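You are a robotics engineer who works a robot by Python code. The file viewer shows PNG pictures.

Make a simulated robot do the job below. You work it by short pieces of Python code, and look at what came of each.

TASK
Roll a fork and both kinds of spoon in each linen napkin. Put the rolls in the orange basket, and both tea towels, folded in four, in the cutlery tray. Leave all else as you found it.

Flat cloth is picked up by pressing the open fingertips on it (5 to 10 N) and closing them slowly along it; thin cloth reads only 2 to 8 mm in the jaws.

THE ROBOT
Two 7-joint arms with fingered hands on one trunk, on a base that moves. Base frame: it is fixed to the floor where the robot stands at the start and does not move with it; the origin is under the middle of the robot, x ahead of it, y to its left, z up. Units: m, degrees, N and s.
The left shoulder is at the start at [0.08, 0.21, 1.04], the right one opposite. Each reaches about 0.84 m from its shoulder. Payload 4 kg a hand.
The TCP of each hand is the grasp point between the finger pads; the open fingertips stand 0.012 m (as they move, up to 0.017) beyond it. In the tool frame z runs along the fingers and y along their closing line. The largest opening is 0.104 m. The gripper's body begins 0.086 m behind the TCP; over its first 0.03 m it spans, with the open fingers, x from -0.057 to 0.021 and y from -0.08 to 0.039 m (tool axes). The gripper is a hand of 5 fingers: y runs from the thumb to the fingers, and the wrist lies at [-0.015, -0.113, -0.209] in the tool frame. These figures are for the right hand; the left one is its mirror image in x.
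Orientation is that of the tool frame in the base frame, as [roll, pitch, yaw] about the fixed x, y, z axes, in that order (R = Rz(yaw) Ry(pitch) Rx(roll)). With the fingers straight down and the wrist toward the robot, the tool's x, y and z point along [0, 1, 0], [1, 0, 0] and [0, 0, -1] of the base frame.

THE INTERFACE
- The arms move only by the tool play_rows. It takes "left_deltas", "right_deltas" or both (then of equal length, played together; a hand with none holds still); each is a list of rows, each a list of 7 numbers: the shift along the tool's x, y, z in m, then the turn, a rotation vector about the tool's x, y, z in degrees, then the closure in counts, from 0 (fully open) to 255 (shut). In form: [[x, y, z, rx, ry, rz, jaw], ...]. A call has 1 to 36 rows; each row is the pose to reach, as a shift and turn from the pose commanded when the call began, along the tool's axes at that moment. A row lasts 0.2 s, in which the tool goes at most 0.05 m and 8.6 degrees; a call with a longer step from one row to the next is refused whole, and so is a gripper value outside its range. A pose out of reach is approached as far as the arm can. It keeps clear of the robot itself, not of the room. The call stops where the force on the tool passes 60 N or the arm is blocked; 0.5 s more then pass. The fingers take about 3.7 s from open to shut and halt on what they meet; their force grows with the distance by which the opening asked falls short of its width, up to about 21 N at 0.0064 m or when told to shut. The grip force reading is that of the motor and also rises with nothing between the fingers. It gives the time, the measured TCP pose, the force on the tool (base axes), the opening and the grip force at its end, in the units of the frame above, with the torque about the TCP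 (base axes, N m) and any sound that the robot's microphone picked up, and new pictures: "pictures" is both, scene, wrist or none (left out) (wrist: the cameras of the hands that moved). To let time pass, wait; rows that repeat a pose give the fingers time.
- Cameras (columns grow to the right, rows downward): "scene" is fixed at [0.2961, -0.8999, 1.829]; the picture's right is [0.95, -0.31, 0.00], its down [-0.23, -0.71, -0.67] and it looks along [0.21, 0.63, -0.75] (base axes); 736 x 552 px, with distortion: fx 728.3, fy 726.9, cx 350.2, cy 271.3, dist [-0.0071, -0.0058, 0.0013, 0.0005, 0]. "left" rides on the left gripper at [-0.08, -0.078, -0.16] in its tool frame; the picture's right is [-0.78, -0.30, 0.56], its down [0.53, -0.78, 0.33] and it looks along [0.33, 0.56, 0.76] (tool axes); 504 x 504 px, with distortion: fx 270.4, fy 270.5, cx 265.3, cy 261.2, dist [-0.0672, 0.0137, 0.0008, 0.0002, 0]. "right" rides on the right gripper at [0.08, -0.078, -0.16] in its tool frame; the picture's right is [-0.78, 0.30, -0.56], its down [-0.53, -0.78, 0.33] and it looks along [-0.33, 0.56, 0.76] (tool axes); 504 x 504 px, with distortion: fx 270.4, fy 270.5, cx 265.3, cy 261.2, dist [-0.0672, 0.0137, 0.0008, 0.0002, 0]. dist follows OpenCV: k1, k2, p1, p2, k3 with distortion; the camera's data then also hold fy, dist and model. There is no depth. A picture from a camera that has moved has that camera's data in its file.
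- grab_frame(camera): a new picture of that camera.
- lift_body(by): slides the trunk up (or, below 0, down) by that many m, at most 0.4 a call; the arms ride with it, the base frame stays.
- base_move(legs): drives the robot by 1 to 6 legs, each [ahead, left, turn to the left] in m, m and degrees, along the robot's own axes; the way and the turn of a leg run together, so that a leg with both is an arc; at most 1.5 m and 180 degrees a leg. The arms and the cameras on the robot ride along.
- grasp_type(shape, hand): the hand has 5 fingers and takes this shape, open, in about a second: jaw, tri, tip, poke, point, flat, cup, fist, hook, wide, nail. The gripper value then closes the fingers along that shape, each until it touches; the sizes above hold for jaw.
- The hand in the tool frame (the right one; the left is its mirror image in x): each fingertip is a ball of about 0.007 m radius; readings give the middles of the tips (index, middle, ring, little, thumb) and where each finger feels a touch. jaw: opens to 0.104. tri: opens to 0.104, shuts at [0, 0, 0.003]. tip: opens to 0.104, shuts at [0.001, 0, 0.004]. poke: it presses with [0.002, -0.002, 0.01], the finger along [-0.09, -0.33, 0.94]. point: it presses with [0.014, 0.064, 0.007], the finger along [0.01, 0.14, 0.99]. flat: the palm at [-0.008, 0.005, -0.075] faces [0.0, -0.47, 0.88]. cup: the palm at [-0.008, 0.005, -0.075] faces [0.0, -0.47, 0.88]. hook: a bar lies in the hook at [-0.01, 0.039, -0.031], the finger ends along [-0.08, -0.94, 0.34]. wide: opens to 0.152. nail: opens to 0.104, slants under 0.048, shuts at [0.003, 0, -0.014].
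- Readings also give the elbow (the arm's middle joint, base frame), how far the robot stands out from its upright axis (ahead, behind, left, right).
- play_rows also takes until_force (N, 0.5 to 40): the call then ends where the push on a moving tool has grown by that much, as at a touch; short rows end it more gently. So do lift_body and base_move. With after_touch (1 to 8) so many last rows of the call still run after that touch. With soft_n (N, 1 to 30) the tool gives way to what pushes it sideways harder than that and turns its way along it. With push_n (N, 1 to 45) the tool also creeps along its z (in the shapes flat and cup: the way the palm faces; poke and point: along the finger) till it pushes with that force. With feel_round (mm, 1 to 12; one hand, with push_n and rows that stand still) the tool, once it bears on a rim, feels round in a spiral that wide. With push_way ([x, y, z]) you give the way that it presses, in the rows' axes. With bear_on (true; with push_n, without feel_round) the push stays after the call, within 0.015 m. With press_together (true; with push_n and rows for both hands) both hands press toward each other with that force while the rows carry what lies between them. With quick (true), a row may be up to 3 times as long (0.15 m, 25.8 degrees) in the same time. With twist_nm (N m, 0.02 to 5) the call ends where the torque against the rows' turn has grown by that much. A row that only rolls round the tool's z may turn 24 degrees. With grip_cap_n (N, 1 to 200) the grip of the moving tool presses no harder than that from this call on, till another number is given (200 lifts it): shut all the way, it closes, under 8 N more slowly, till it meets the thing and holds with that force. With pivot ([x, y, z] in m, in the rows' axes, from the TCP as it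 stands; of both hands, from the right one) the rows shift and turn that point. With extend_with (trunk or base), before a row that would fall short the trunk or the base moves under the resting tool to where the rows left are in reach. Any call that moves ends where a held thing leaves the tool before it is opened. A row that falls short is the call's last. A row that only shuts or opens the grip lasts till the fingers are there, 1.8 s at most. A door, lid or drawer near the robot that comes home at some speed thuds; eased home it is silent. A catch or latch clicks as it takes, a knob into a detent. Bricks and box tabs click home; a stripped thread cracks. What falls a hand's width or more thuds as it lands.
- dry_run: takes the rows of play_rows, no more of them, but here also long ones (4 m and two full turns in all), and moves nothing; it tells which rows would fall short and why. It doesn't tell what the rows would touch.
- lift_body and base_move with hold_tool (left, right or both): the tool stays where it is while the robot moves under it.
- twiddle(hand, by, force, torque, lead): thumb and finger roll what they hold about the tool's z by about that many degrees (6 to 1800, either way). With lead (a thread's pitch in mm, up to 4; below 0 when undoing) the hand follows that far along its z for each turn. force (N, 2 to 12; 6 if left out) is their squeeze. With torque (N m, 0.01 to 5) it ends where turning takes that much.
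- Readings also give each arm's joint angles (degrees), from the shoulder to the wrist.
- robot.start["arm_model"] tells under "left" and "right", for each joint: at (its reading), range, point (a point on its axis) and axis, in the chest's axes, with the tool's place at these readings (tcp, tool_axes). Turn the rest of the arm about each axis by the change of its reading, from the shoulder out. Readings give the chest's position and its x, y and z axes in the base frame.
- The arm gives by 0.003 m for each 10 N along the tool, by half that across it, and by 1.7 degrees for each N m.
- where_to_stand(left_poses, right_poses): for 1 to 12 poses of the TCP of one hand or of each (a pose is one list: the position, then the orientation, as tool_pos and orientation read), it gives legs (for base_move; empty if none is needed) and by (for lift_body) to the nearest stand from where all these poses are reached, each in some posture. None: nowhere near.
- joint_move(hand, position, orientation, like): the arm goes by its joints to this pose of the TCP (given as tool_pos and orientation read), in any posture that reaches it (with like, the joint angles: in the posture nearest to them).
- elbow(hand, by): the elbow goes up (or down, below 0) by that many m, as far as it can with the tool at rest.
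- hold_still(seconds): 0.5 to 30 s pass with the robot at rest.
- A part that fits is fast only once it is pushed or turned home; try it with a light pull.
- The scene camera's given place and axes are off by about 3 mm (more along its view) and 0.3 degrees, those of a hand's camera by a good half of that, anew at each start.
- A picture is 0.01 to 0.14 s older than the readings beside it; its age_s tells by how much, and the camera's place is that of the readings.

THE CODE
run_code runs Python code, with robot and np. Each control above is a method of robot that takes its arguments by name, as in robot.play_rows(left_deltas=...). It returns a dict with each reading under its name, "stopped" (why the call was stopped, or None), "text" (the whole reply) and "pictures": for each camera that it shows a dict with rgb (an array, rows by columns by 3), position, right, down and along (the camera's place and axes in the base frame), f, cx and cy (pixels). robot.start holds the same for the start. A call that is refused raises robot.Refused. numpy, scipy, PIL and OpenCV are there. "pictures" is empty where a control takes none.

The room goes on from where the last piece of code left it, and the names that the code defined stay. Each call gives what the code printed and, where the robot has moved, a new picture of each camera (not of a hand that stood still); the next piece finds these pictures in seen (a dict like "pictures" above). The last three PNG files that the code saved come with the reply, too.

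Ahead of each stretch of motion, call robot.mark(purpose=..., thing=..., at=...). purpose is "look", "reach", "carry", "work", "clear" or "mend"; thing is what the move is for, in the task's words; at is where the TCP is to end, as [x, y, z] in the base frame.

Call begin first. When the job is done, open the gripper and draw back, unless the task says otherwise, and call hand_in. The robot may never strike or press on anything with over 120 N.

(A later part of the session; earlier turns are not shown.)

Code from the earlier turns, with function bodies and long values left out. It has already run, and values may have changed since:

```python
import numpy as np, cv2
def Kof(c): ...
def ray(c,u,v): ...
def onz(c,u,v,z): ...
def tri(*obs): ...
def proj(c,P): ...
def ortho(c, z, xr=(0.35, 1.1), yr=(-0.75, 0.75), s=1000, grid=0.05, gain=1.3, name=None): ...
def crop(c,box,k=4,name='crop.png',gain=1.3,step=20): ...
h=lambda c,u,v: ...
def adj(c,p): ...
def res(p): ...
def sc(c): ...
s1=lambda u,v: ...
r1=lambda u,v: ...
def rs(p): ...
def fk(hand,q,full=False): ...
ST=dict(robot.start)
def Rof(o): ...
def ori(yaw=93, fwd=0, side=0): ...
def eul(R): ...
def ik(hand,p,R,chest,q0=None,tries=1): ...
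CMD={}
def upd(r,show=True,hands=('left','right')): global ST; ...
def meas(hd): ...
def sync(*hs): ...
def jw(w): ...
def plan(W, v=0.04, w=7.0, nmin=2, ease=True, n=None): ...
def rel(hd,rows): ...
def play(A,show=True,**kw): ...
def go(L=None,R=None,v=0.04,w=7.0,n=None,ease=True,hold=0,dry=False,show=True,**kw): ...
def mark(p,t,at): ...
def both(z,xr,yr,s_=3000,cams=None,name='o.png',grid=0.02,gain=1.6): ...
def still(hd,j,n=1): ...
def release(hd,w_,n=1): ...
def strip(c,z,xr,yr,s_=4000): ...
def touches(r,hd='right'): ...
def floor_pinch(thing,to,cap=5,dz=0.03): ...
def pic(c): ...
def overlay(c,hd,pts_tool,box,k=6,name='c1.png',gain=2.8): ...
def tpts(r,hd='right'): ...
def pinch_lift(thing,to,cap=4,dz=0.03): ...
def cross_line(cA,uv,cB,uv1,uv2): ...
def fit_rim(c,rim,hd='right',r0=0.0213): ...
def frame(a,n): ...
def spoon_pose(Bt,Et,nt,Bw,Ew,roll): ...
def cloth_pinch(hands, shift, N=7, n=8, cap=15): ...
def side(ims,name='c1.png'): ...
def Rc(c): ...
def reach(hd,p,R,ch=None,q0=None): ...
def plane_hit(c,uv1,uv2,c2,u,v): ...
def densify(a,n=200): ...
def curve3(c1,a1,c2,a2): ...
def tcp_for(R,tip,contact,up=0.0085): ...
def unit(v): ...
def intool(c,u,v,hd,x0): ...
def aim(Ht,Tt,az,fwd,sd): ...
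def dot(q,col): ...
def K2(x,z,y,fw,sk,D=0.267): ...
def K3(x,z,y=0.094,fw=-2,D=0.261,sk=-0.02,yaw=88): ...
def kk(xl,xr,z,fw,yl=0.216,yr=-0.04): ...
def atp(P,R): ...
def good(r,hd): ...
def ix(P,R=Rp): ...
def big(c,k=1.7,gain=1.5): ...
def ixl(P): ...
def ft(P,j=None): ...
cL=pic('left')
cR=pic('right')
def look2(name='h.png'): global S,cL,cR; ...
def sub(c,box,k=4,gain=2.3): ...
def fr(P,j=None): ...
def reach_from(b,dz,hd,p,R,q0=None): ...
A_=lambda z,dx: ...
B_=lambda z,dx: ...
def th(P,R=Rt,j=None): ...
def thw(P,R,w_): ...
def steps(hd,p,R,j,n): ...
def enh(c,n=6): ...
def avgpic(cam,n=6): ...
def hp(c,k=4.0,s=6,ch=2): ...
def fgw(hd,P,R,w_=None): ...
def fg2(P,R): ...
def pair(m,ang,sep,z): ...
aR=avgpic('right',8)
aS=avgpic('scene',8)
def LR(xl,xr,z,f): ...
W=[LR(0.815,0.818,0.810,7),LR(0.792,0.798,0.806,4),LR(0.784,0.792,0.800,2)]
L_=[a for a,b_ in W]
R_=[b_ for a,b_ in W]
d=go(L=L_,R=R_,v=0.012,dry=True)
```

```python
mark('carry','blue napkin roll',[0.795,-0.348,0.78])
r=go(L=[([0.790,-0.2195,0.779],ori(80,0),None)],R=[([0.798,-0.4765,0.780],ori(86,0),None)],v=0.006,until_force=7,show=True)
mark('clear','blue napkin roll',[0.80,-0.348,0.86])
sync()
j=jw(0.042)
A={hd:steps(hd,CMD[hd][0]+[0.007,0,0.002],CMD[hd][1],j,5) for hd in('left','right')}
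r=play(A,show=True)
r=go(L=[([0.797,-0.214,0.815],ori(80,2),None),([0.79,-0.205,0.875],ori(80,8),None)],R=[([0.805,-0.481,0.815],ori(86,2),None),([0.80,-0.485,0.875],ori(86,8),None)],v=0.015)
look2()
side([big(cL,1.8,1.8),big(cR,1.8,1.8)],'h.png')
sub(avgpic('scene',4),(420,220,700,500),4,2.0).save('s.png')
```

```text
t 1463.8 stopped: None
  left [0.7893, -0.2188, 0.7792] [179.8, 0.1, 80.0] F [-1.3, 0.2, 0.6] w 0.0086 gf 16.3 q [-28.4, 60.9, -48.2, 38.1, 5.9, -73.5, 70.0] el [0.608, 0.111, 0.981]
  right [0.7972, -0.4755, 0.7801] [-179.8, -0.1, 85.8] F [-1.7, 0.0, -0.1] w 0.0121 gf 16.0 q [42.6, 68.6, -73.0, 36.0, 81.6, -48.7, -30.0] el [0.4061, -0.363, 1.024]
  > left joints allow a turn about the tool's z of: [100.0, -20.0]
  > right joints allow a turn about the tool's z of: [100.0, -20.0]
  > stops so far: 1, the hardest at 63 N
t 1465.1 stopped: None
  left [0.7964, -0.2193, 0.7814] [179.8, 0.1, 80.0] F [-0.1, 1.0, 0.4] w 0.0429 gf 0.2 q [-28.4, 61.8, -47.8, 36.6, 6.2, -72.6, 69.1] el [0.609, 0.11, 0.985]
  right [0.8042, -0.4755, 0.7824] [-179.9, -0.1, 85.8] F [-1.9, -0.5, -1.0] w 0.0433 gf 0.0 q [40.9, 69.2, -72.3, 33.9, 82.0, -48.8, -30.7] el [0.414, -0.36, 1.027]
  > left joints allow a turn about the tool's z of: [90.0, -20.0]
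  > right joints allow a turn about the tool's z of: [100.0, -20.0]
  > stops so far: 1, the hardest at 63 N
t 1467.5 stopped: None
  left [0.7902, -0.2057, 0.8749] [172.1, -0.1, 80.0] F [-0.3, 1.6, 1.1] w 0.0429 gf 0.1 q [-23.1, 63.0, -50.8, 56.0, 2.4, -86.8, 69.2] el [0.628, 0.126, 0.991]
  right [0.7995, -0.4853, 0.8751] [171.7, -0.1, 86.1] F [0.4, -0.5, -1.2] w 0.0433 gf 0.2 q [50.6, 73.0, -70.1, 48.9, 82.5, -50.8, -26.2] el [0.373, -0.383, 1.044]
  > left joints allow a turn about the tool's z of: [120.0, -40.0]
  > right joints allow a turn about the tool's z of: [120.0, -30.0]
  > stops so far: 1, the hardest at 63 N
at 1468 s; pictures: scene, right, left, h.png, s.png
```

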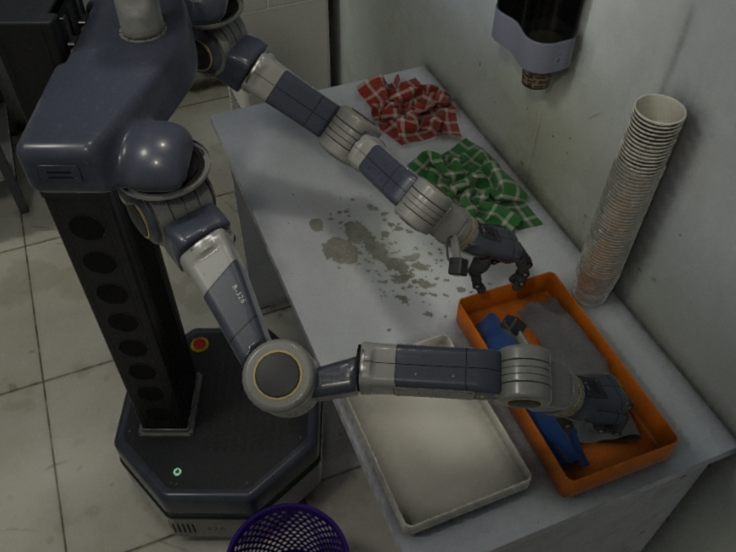

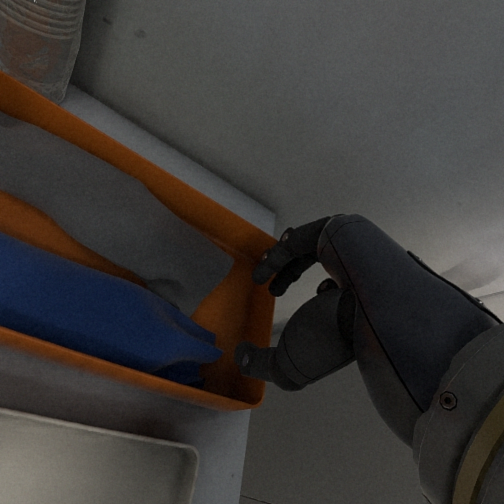

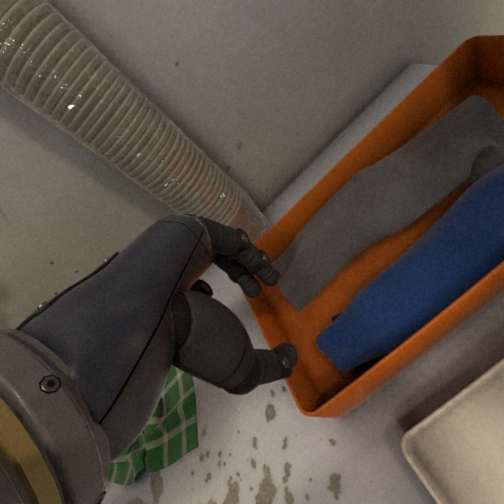

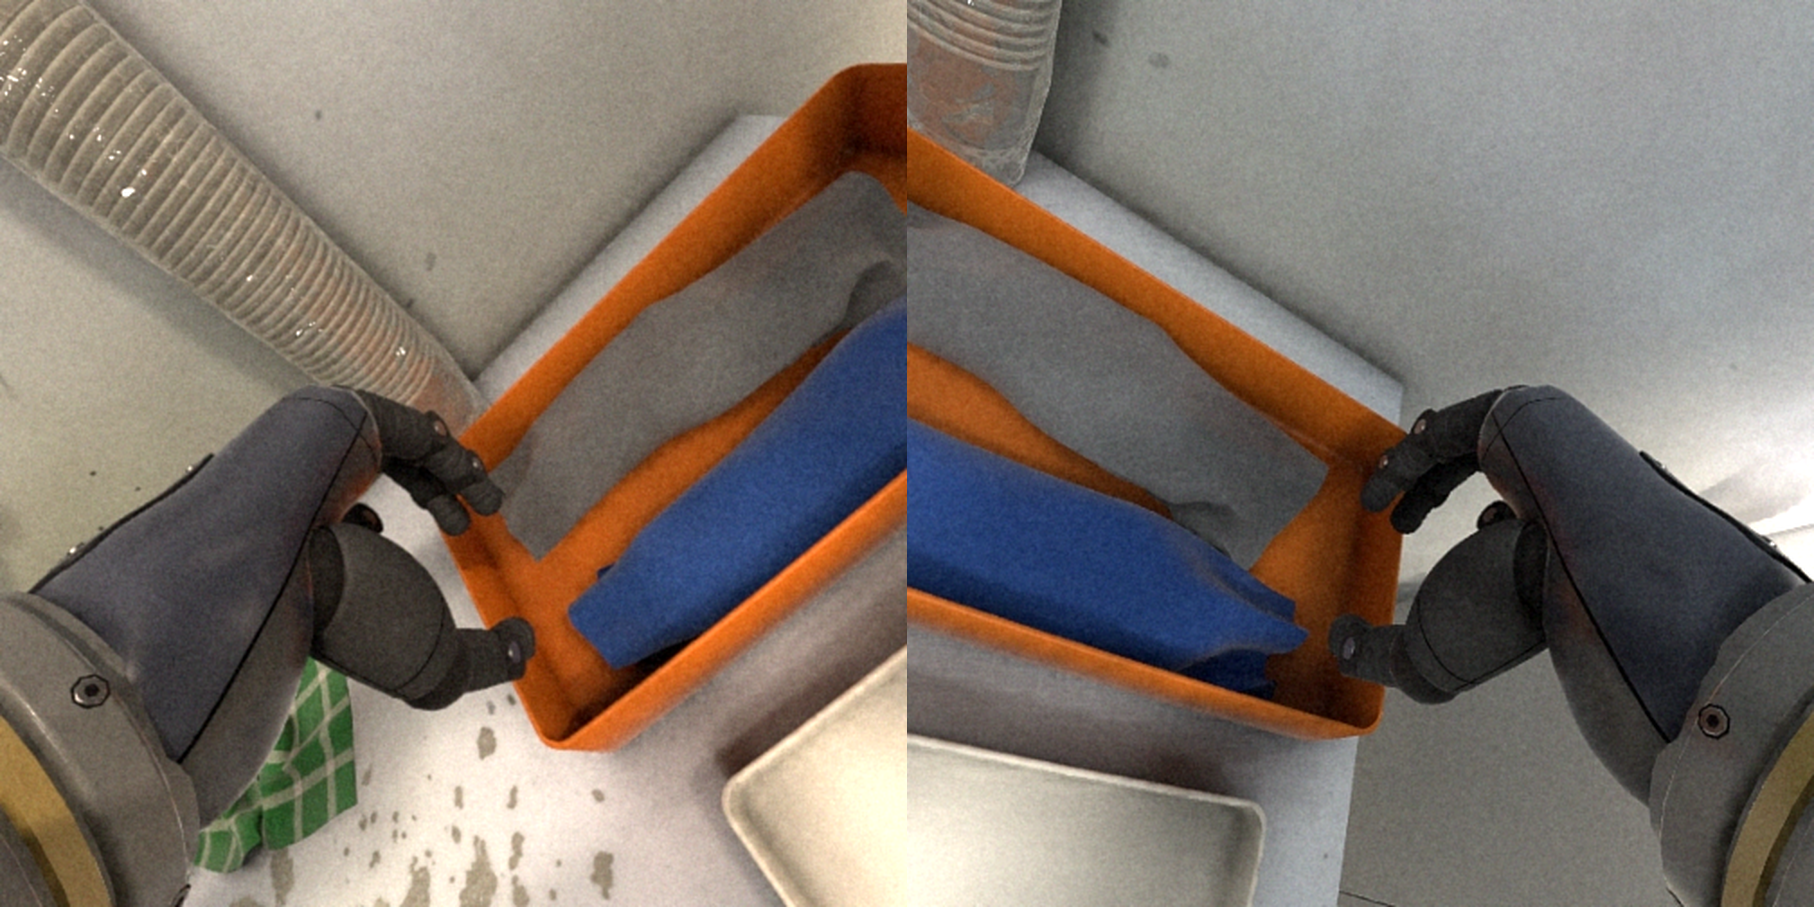

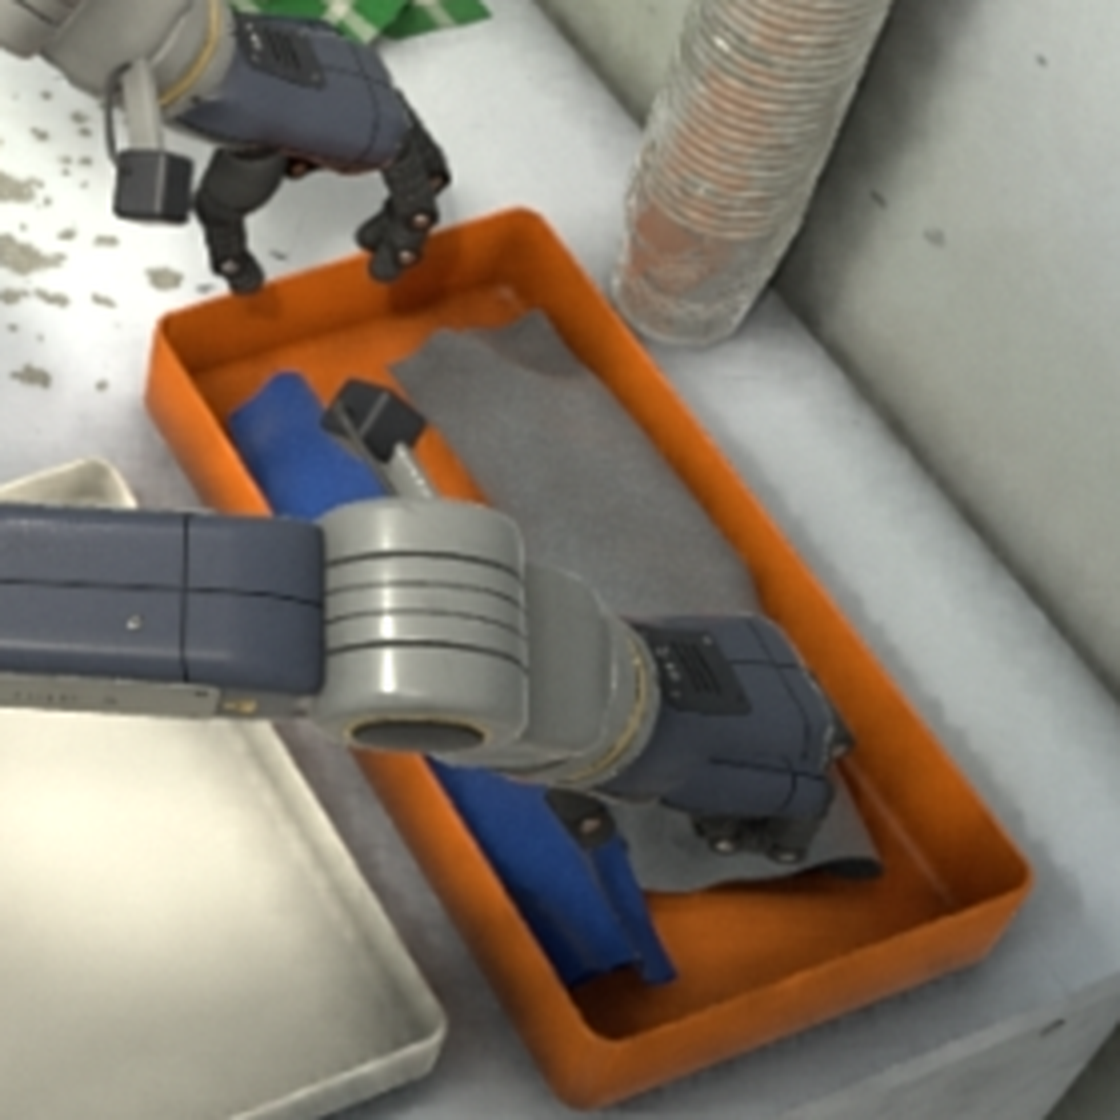

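```python
aS=avgpic('scene',16)
ortho(aS,0.76,(0.74,1.08),(-0.05,0.68),2500,0.05,1.9).save('o.png')
sub(aS,(345,60,555,260),8,1.9).save('s.png')
```

```text
at 1468 s; pictures: o.png, s.png
```

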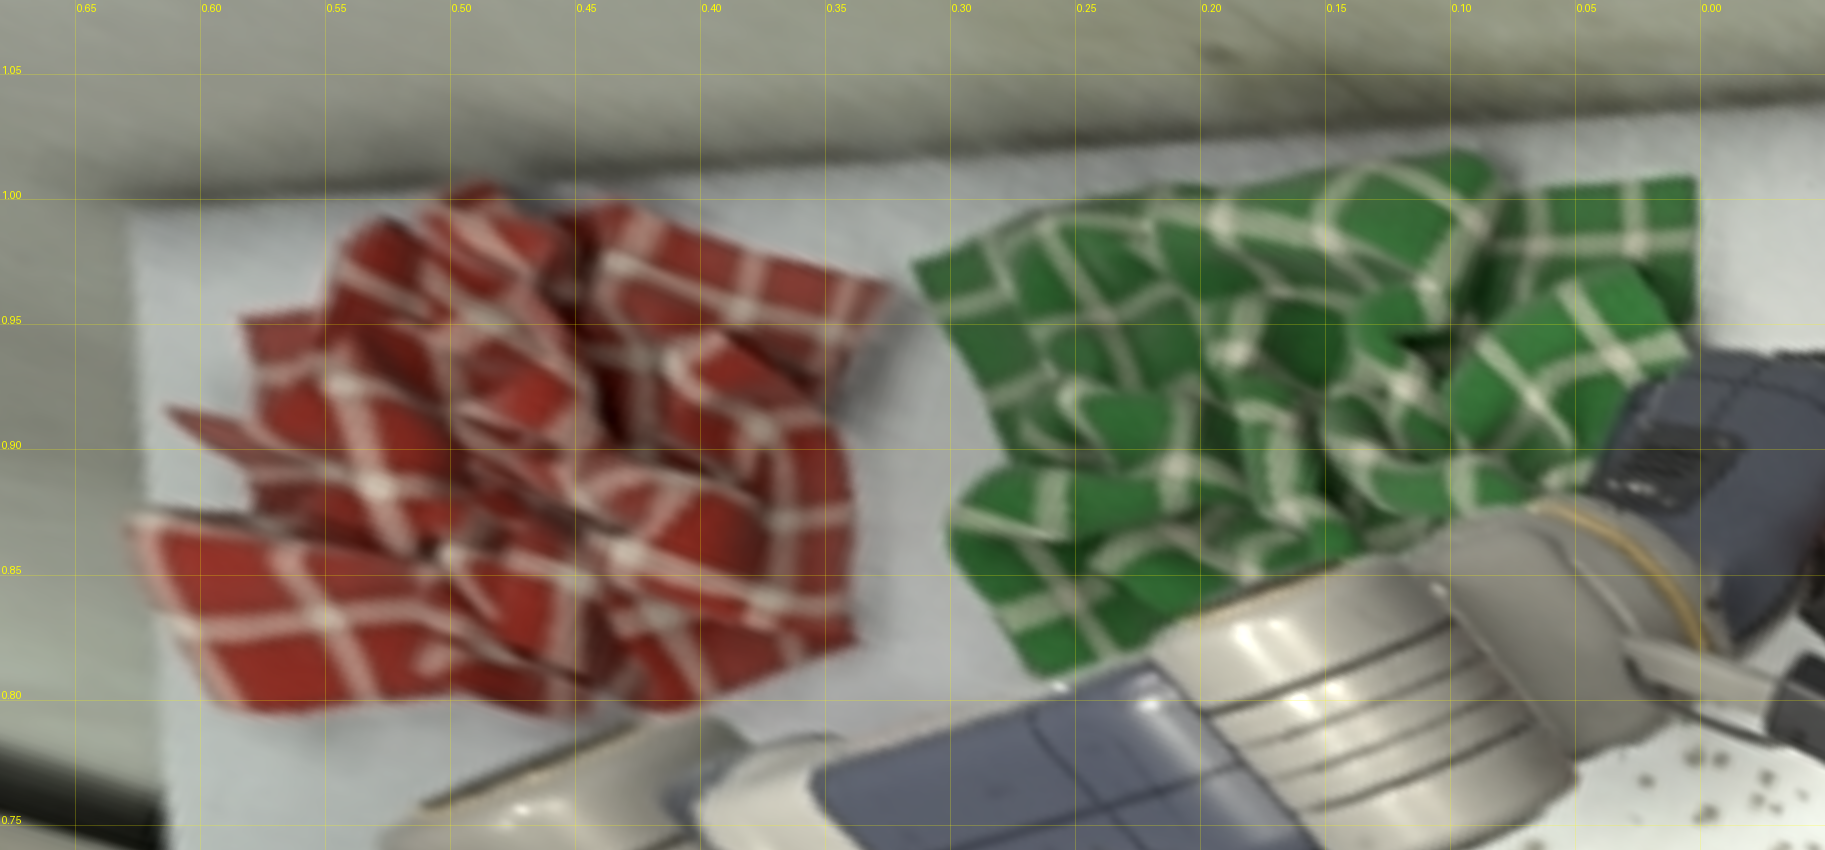

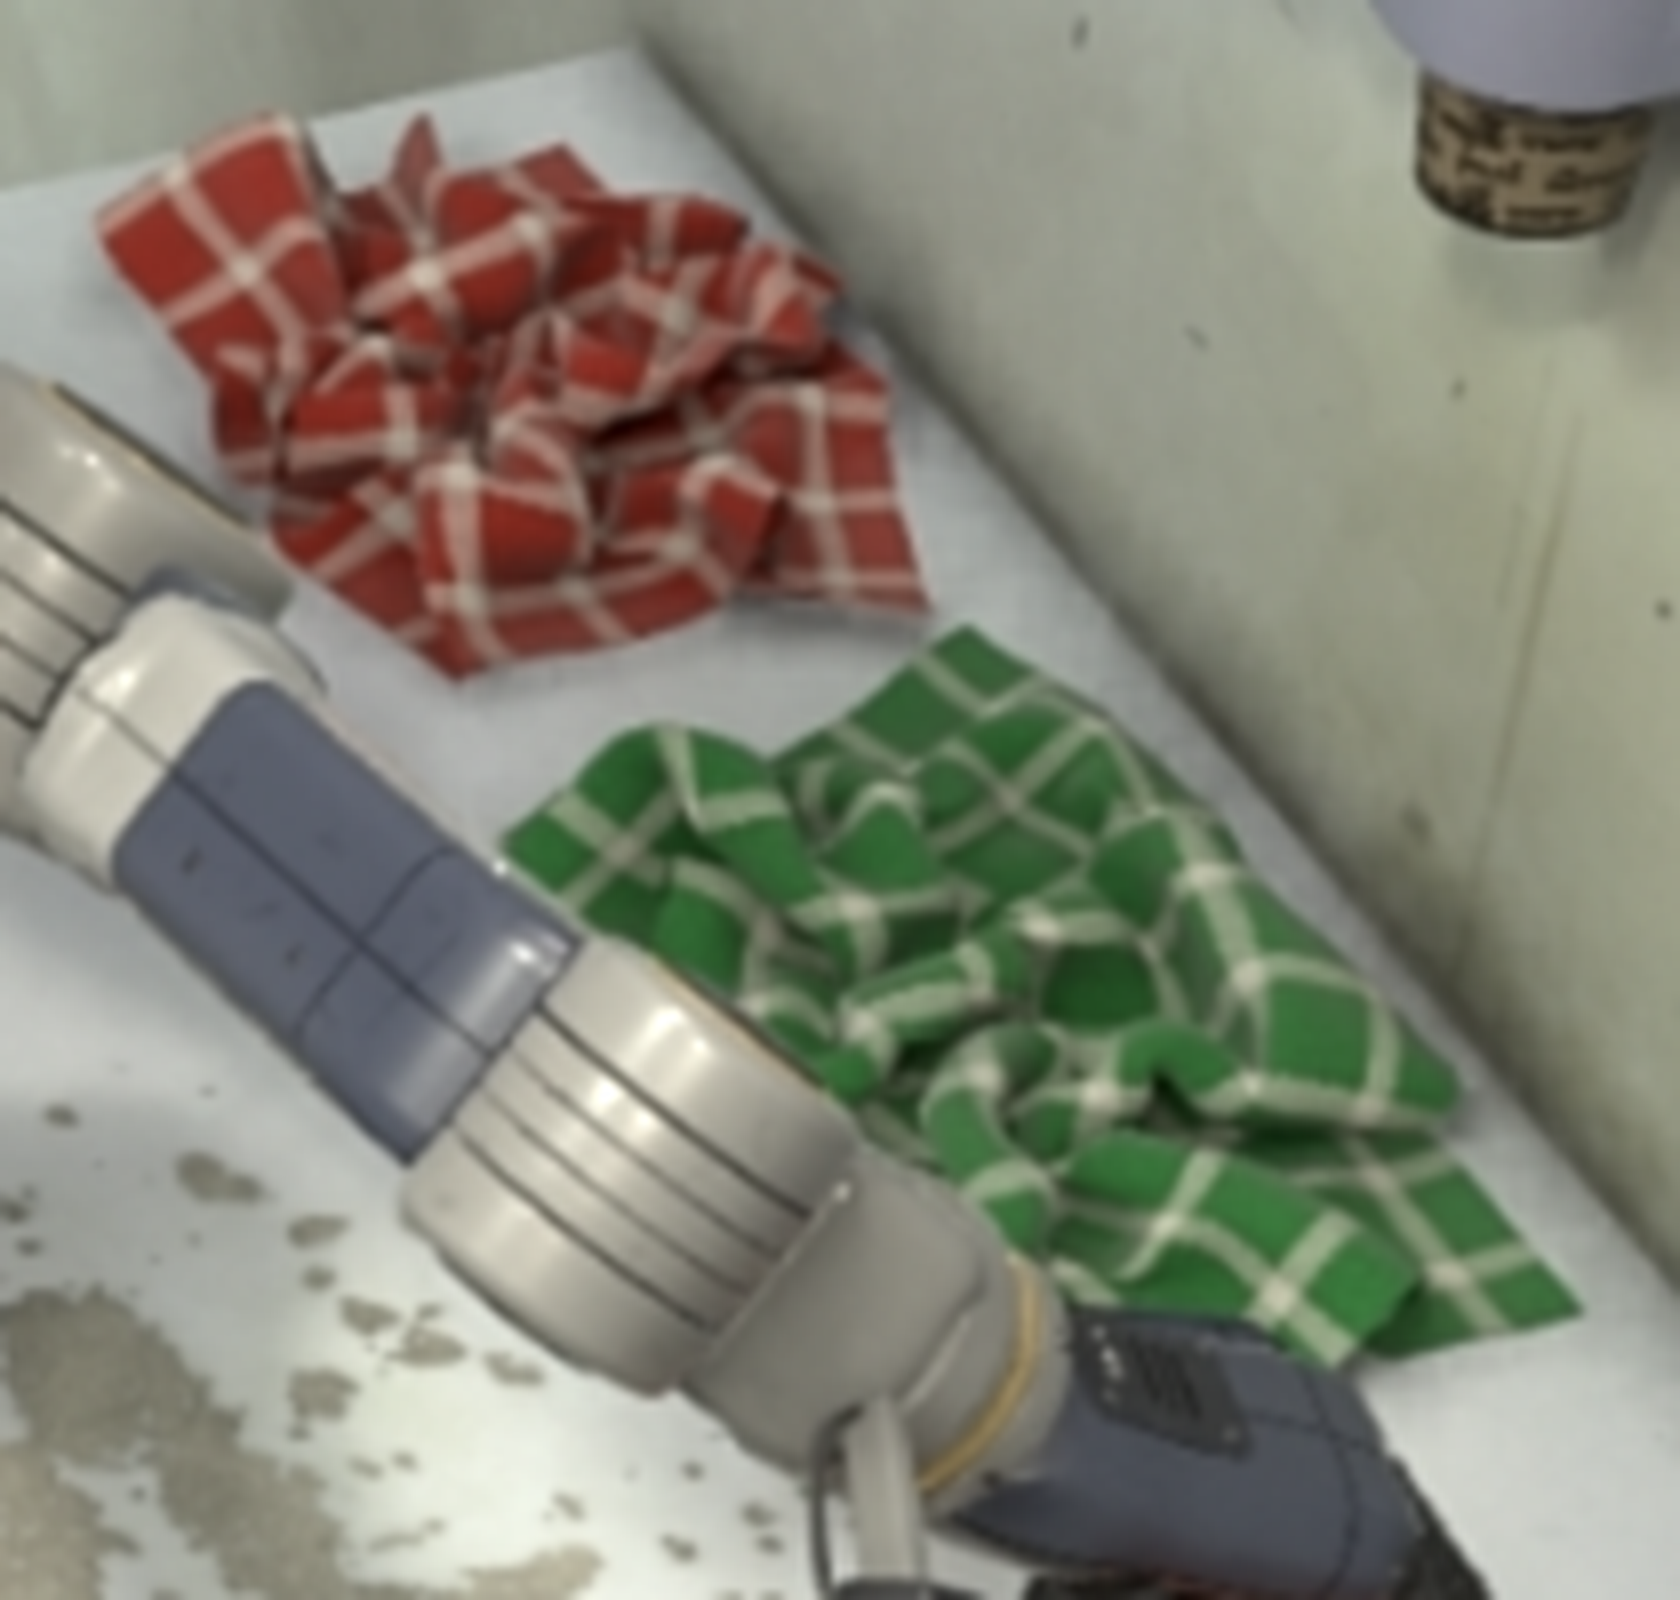

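```python
def rf(b,dz,hd,p,R):
    q,e,m,el=reach_from(b,dz,hd,p,R);return (round(float(e),3),m)
for bb in [(0.16,0.14,0),(0.19,0.14,0)]:
  for dz in (0,0.1):
    print(bb,dz)
    for (x,yl,yr,z,f) in [(0.825,0.245,0.03,0.762,2),(0.70,0.36,-0.08,1.10,30),(0.70,0.36,-0.08,1.10,50),(0.6,0.36,-0.08,1.10,30),(0.78,0.36,-0.08,0.93,20),(0.58,0.36,-0.08,0.765,0),(0.55,0.36,-0.08,0.765,0)]:
        print('  ',x,z,f,rf(bb,dz,'left',[x,yl,z],ori(90,f)),rf(bb,dz,'right',[x,yr,z],ori(90,f)))
```

```text
(0.16, 0.14, 0) 0
   0.825 0.762 2 (0.0, 29) (0.0, 51)
   0.7 1.1 30 (0.0, 40) (0.0, 17)
   0.7 1.1 50 (0.0, 33) (0.0, 8)
   0.6 1.1 30 (0.0, 22) (0.0, 2)
   0.78 0.93 20 (0.0, 54) (0.0, 36)
   0.58 0.765 0 (0.0, 40) (0.0, 10)
   0.55 0.765 0 (0.0, 37) (0.0, 3)
(0.16, 0.14, 0) 0.1
   0.825 0.762 2 (0.097, 0) (0.0, 60)
   0.7 1.1 30 (0.0, 40) (0.0, 14)
   0.7 1.1 50 (0.0, 36) (0.0, 9)
   0.6 1.1 30 (0.0, 19) (0.052, 0)
   0.78 0.93 20 (0.0, 67) (0.0, 43)
   0.58 0.765 0 (0.0, 57) (0.0, 1)
   0.55 0.765 0 (0.0, 51) (0.018, 0)
(0.19, 0.14, 0) 0
   0.825 0.762 2 (0.0, 43) (0.0, 48)
   0.7 1.1 30 (0.0, 36) (0.0, 12)
   0.7 1.1 50 (0.0, 27) (0.0, 3)
   0.6 1.1 30 (0.0, 16) (0.013, 0)
   0.78 0.93 20 (0.0, 50) (0.0, 30)
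   0.58 0.765 0 (0.0, 37) (0.0, 3)
   0.55 0.765 0 (0.0, 31) (0.007, 0)
(0.19, 0.14, 0) 0.1
   0.825 0.762 2 (0.0, 21) (0.0, 55)
   0.7 1.1 30 (0.0, 33) (0.0, 8)
   0.7 1.1 50 (0.0, 30) (0.0, 6)
   0.6 1.1 30 (0.0, 13) (0.086, 0)
   0.78 0.93 20 (0.0, 64) (0.0, 12)
   0.58 0.765 0 (0.0, 51) (0.018, 0)
   0.55 0.765 0 (0.0, 46) (0.081, 0)
at 1468 s; pictures: none, as the robot has not moved
```

```python
def leg_to(b):
    x,y,h=ST['robot x, y, heading'];dh=b[2]-h;m=np.radians(h+dh/2)
    d=np.array([b[0]-x,b[1]-y]);return [float(d@[np.cos(m),np.sin(m)]),float(d@[-np.sin(m),np.cos(m)]),float(dh)]
mark('reach','green tea towel',[0.80,0.14,0.85])
lg=leg_to((0.155,0.14,0));print(lg)
r=robot.base_move(legs=[lg]);upd(r,True);sync()
print(ST['robot x, y, heading'],ST['chest position'])
L_=[([0.795,0.245,0.845],ori(90,4),jw(0.045))];R_=[([0.80,0.025,0.845],ori(90,4),jw(0.045))]
d=go(L=L_,R=R_,dry=True)
if 'every row' in d['text']:
    r=go(L=L_,R=R_)
    look2()
    side([big(avgpic('left',4),1.8,1.4),big(avgpic('right',4),1.8,1.4)],'h.png')
```

```text
[-0.12502472820405133, 0.006501333517293753, 18.3]
t 1469.5 stopped: None
  left [0.7416, -0.0024, 0.8747] [172.1, -0.1, 98.3] F [-0.9, 1.0, 0.7] w 0.0429 gf 0.0 q [-23.0, 62.9, -50.8, 56.1, 2.4, -86.9, 69.1] el [0.484, 0.262, 0.99]
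  right [0.8384, -0.2655, 0.8747] [171.7, -0.1, 104.4] F [-0.1, 1.1, -0.4] w 0.0433 gf 0.0 q [50.6, 73.0, -70.1, 48.9, 82.5, -50.8, -26.2] el [0.401, -0.302, 1.044]
  > stops so far: 1, the hardest at 63 N
[0.1572, 0.1385, -0.3] [0.1606, 0.1388, 1.1379]
10 rows; every row is in reach
left fingertips at the last pose, as now bent (base frame): [[0.824, 0.236, 0.843], [0.824, 0.254, 0.843], [0.784, 0.27, 0.9], [0.783, 0.281, 0.906], [0.767, 0.245, 0.84]]
right fingertips at the last pose, as now bent (base frame): [[0.828, 0.034, 0.842], [0.828, 0.016, 0.842], [0.789, 0.0, 0.9], [0.788, -0.011, 0.906], [0.77, 0.025, 0.839]]
t 1472.6 stopped: None
  left [0.795, 0.2452, 0.845] [175.9, 0.0, 89.9] F [-0.8, -0.4, 0.9] w 0.044 gf 0.0 q [17.3, 49.3, -49.6, 77.0, 14.9, -74.9, 33.8] el [0.443, 0.429, 0.933]
  right [0.8005, 0.0258, 0.8451] [176.0, 0.0, 90.3] F [-0.6, 0.5, -1.7] w 0.0429 gf 0.1 q [27.6, 69.7, -82.6, 75.5, 36.9, -64.1, 52.7] el [0.474, -0.218, 1.031]
  > left joints allow a turn about the tool's z of: [110.0, -100.0]
  > right joints allow a turn about the tool's z of: [100.0, -100.0]
  > stops so far: 1, the hardest at 63 N
at 1473 s; pictures: scene, right, left, h.png
```

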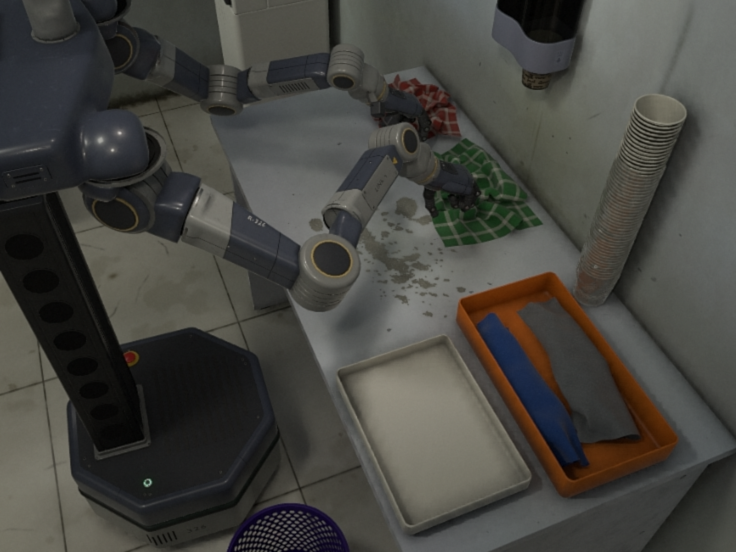

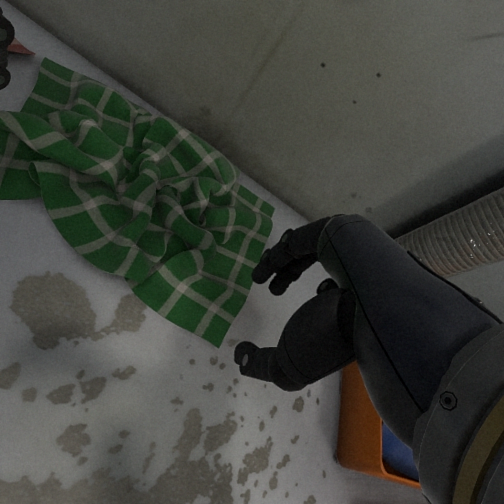

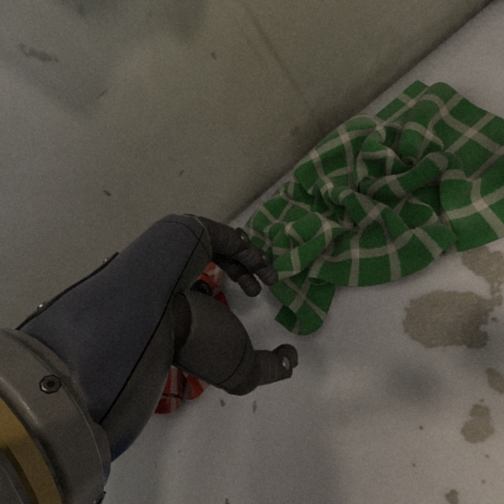

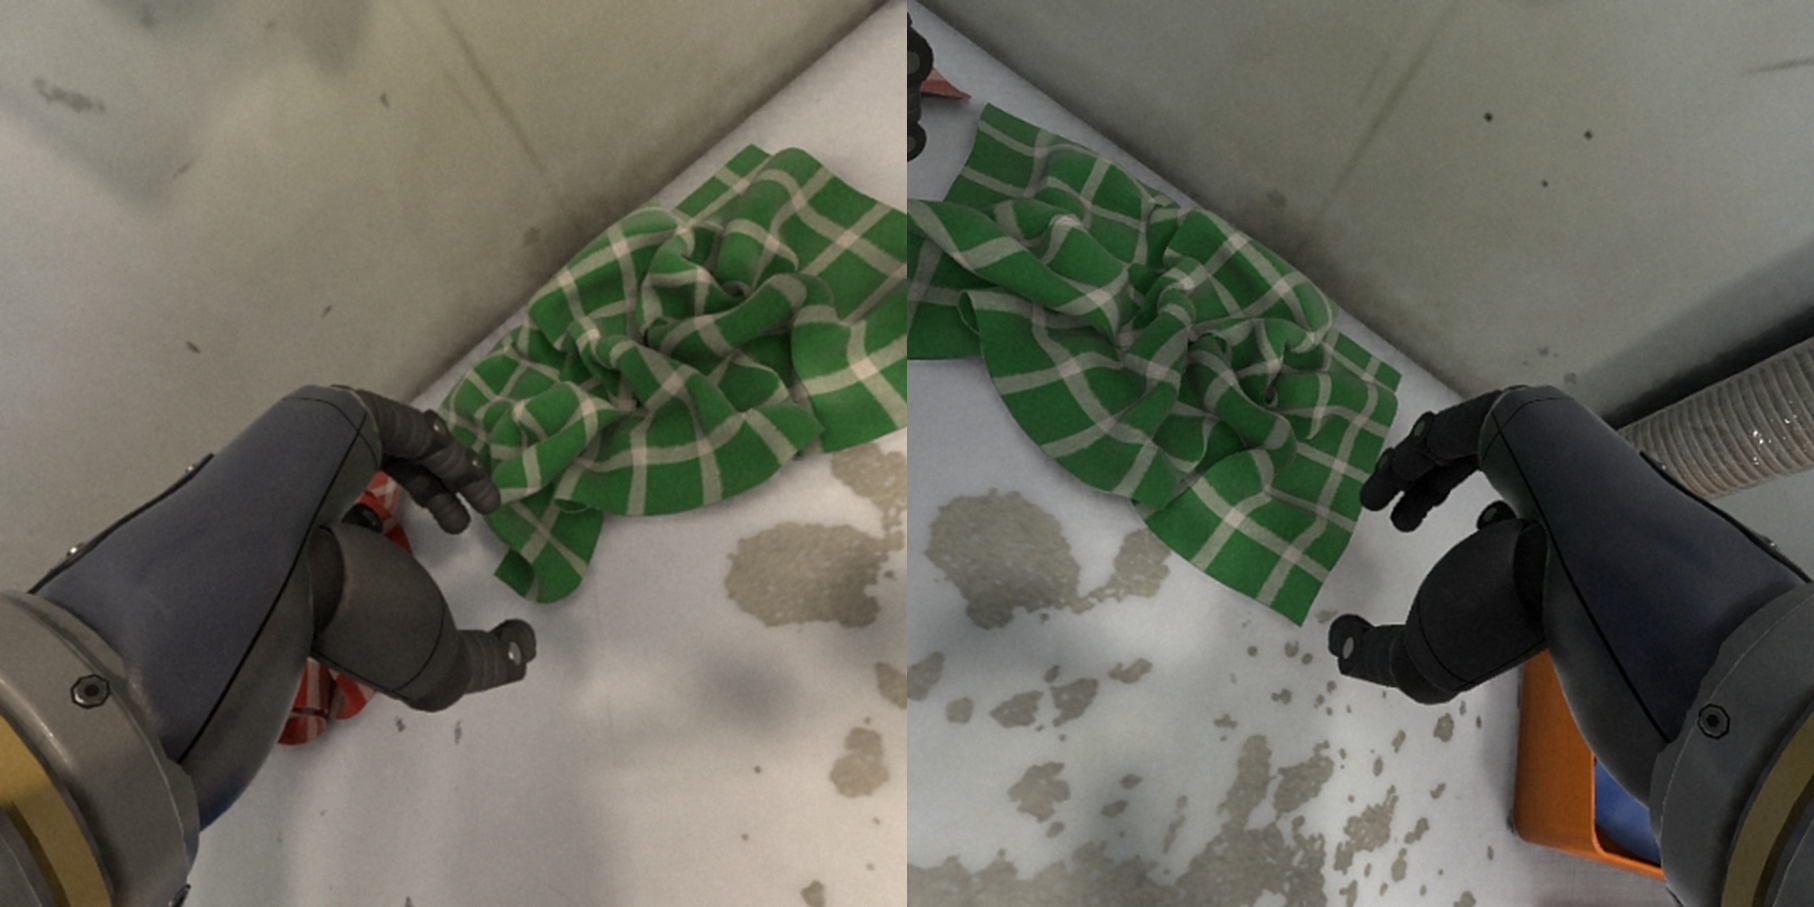

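```python
gL=avgpic('left',12);gR=avgpic('right',12);gS=avgpic('scene',12)
side([sub(gL,(255,250,365,350),9,2.0),sub(gR,(0,90,100,220),7,2.4)],'h.png')
both(0.754,(0.76,0.94),(-0.03,0.33),s_=4500,cams=[gL,gR],name='o.png',gain=2.0)
sub(gS,(450,270,700,500),5,1.9).save('s.png')
```

```text
at 1473 s; pictures: h.png, o.png, s.png
```

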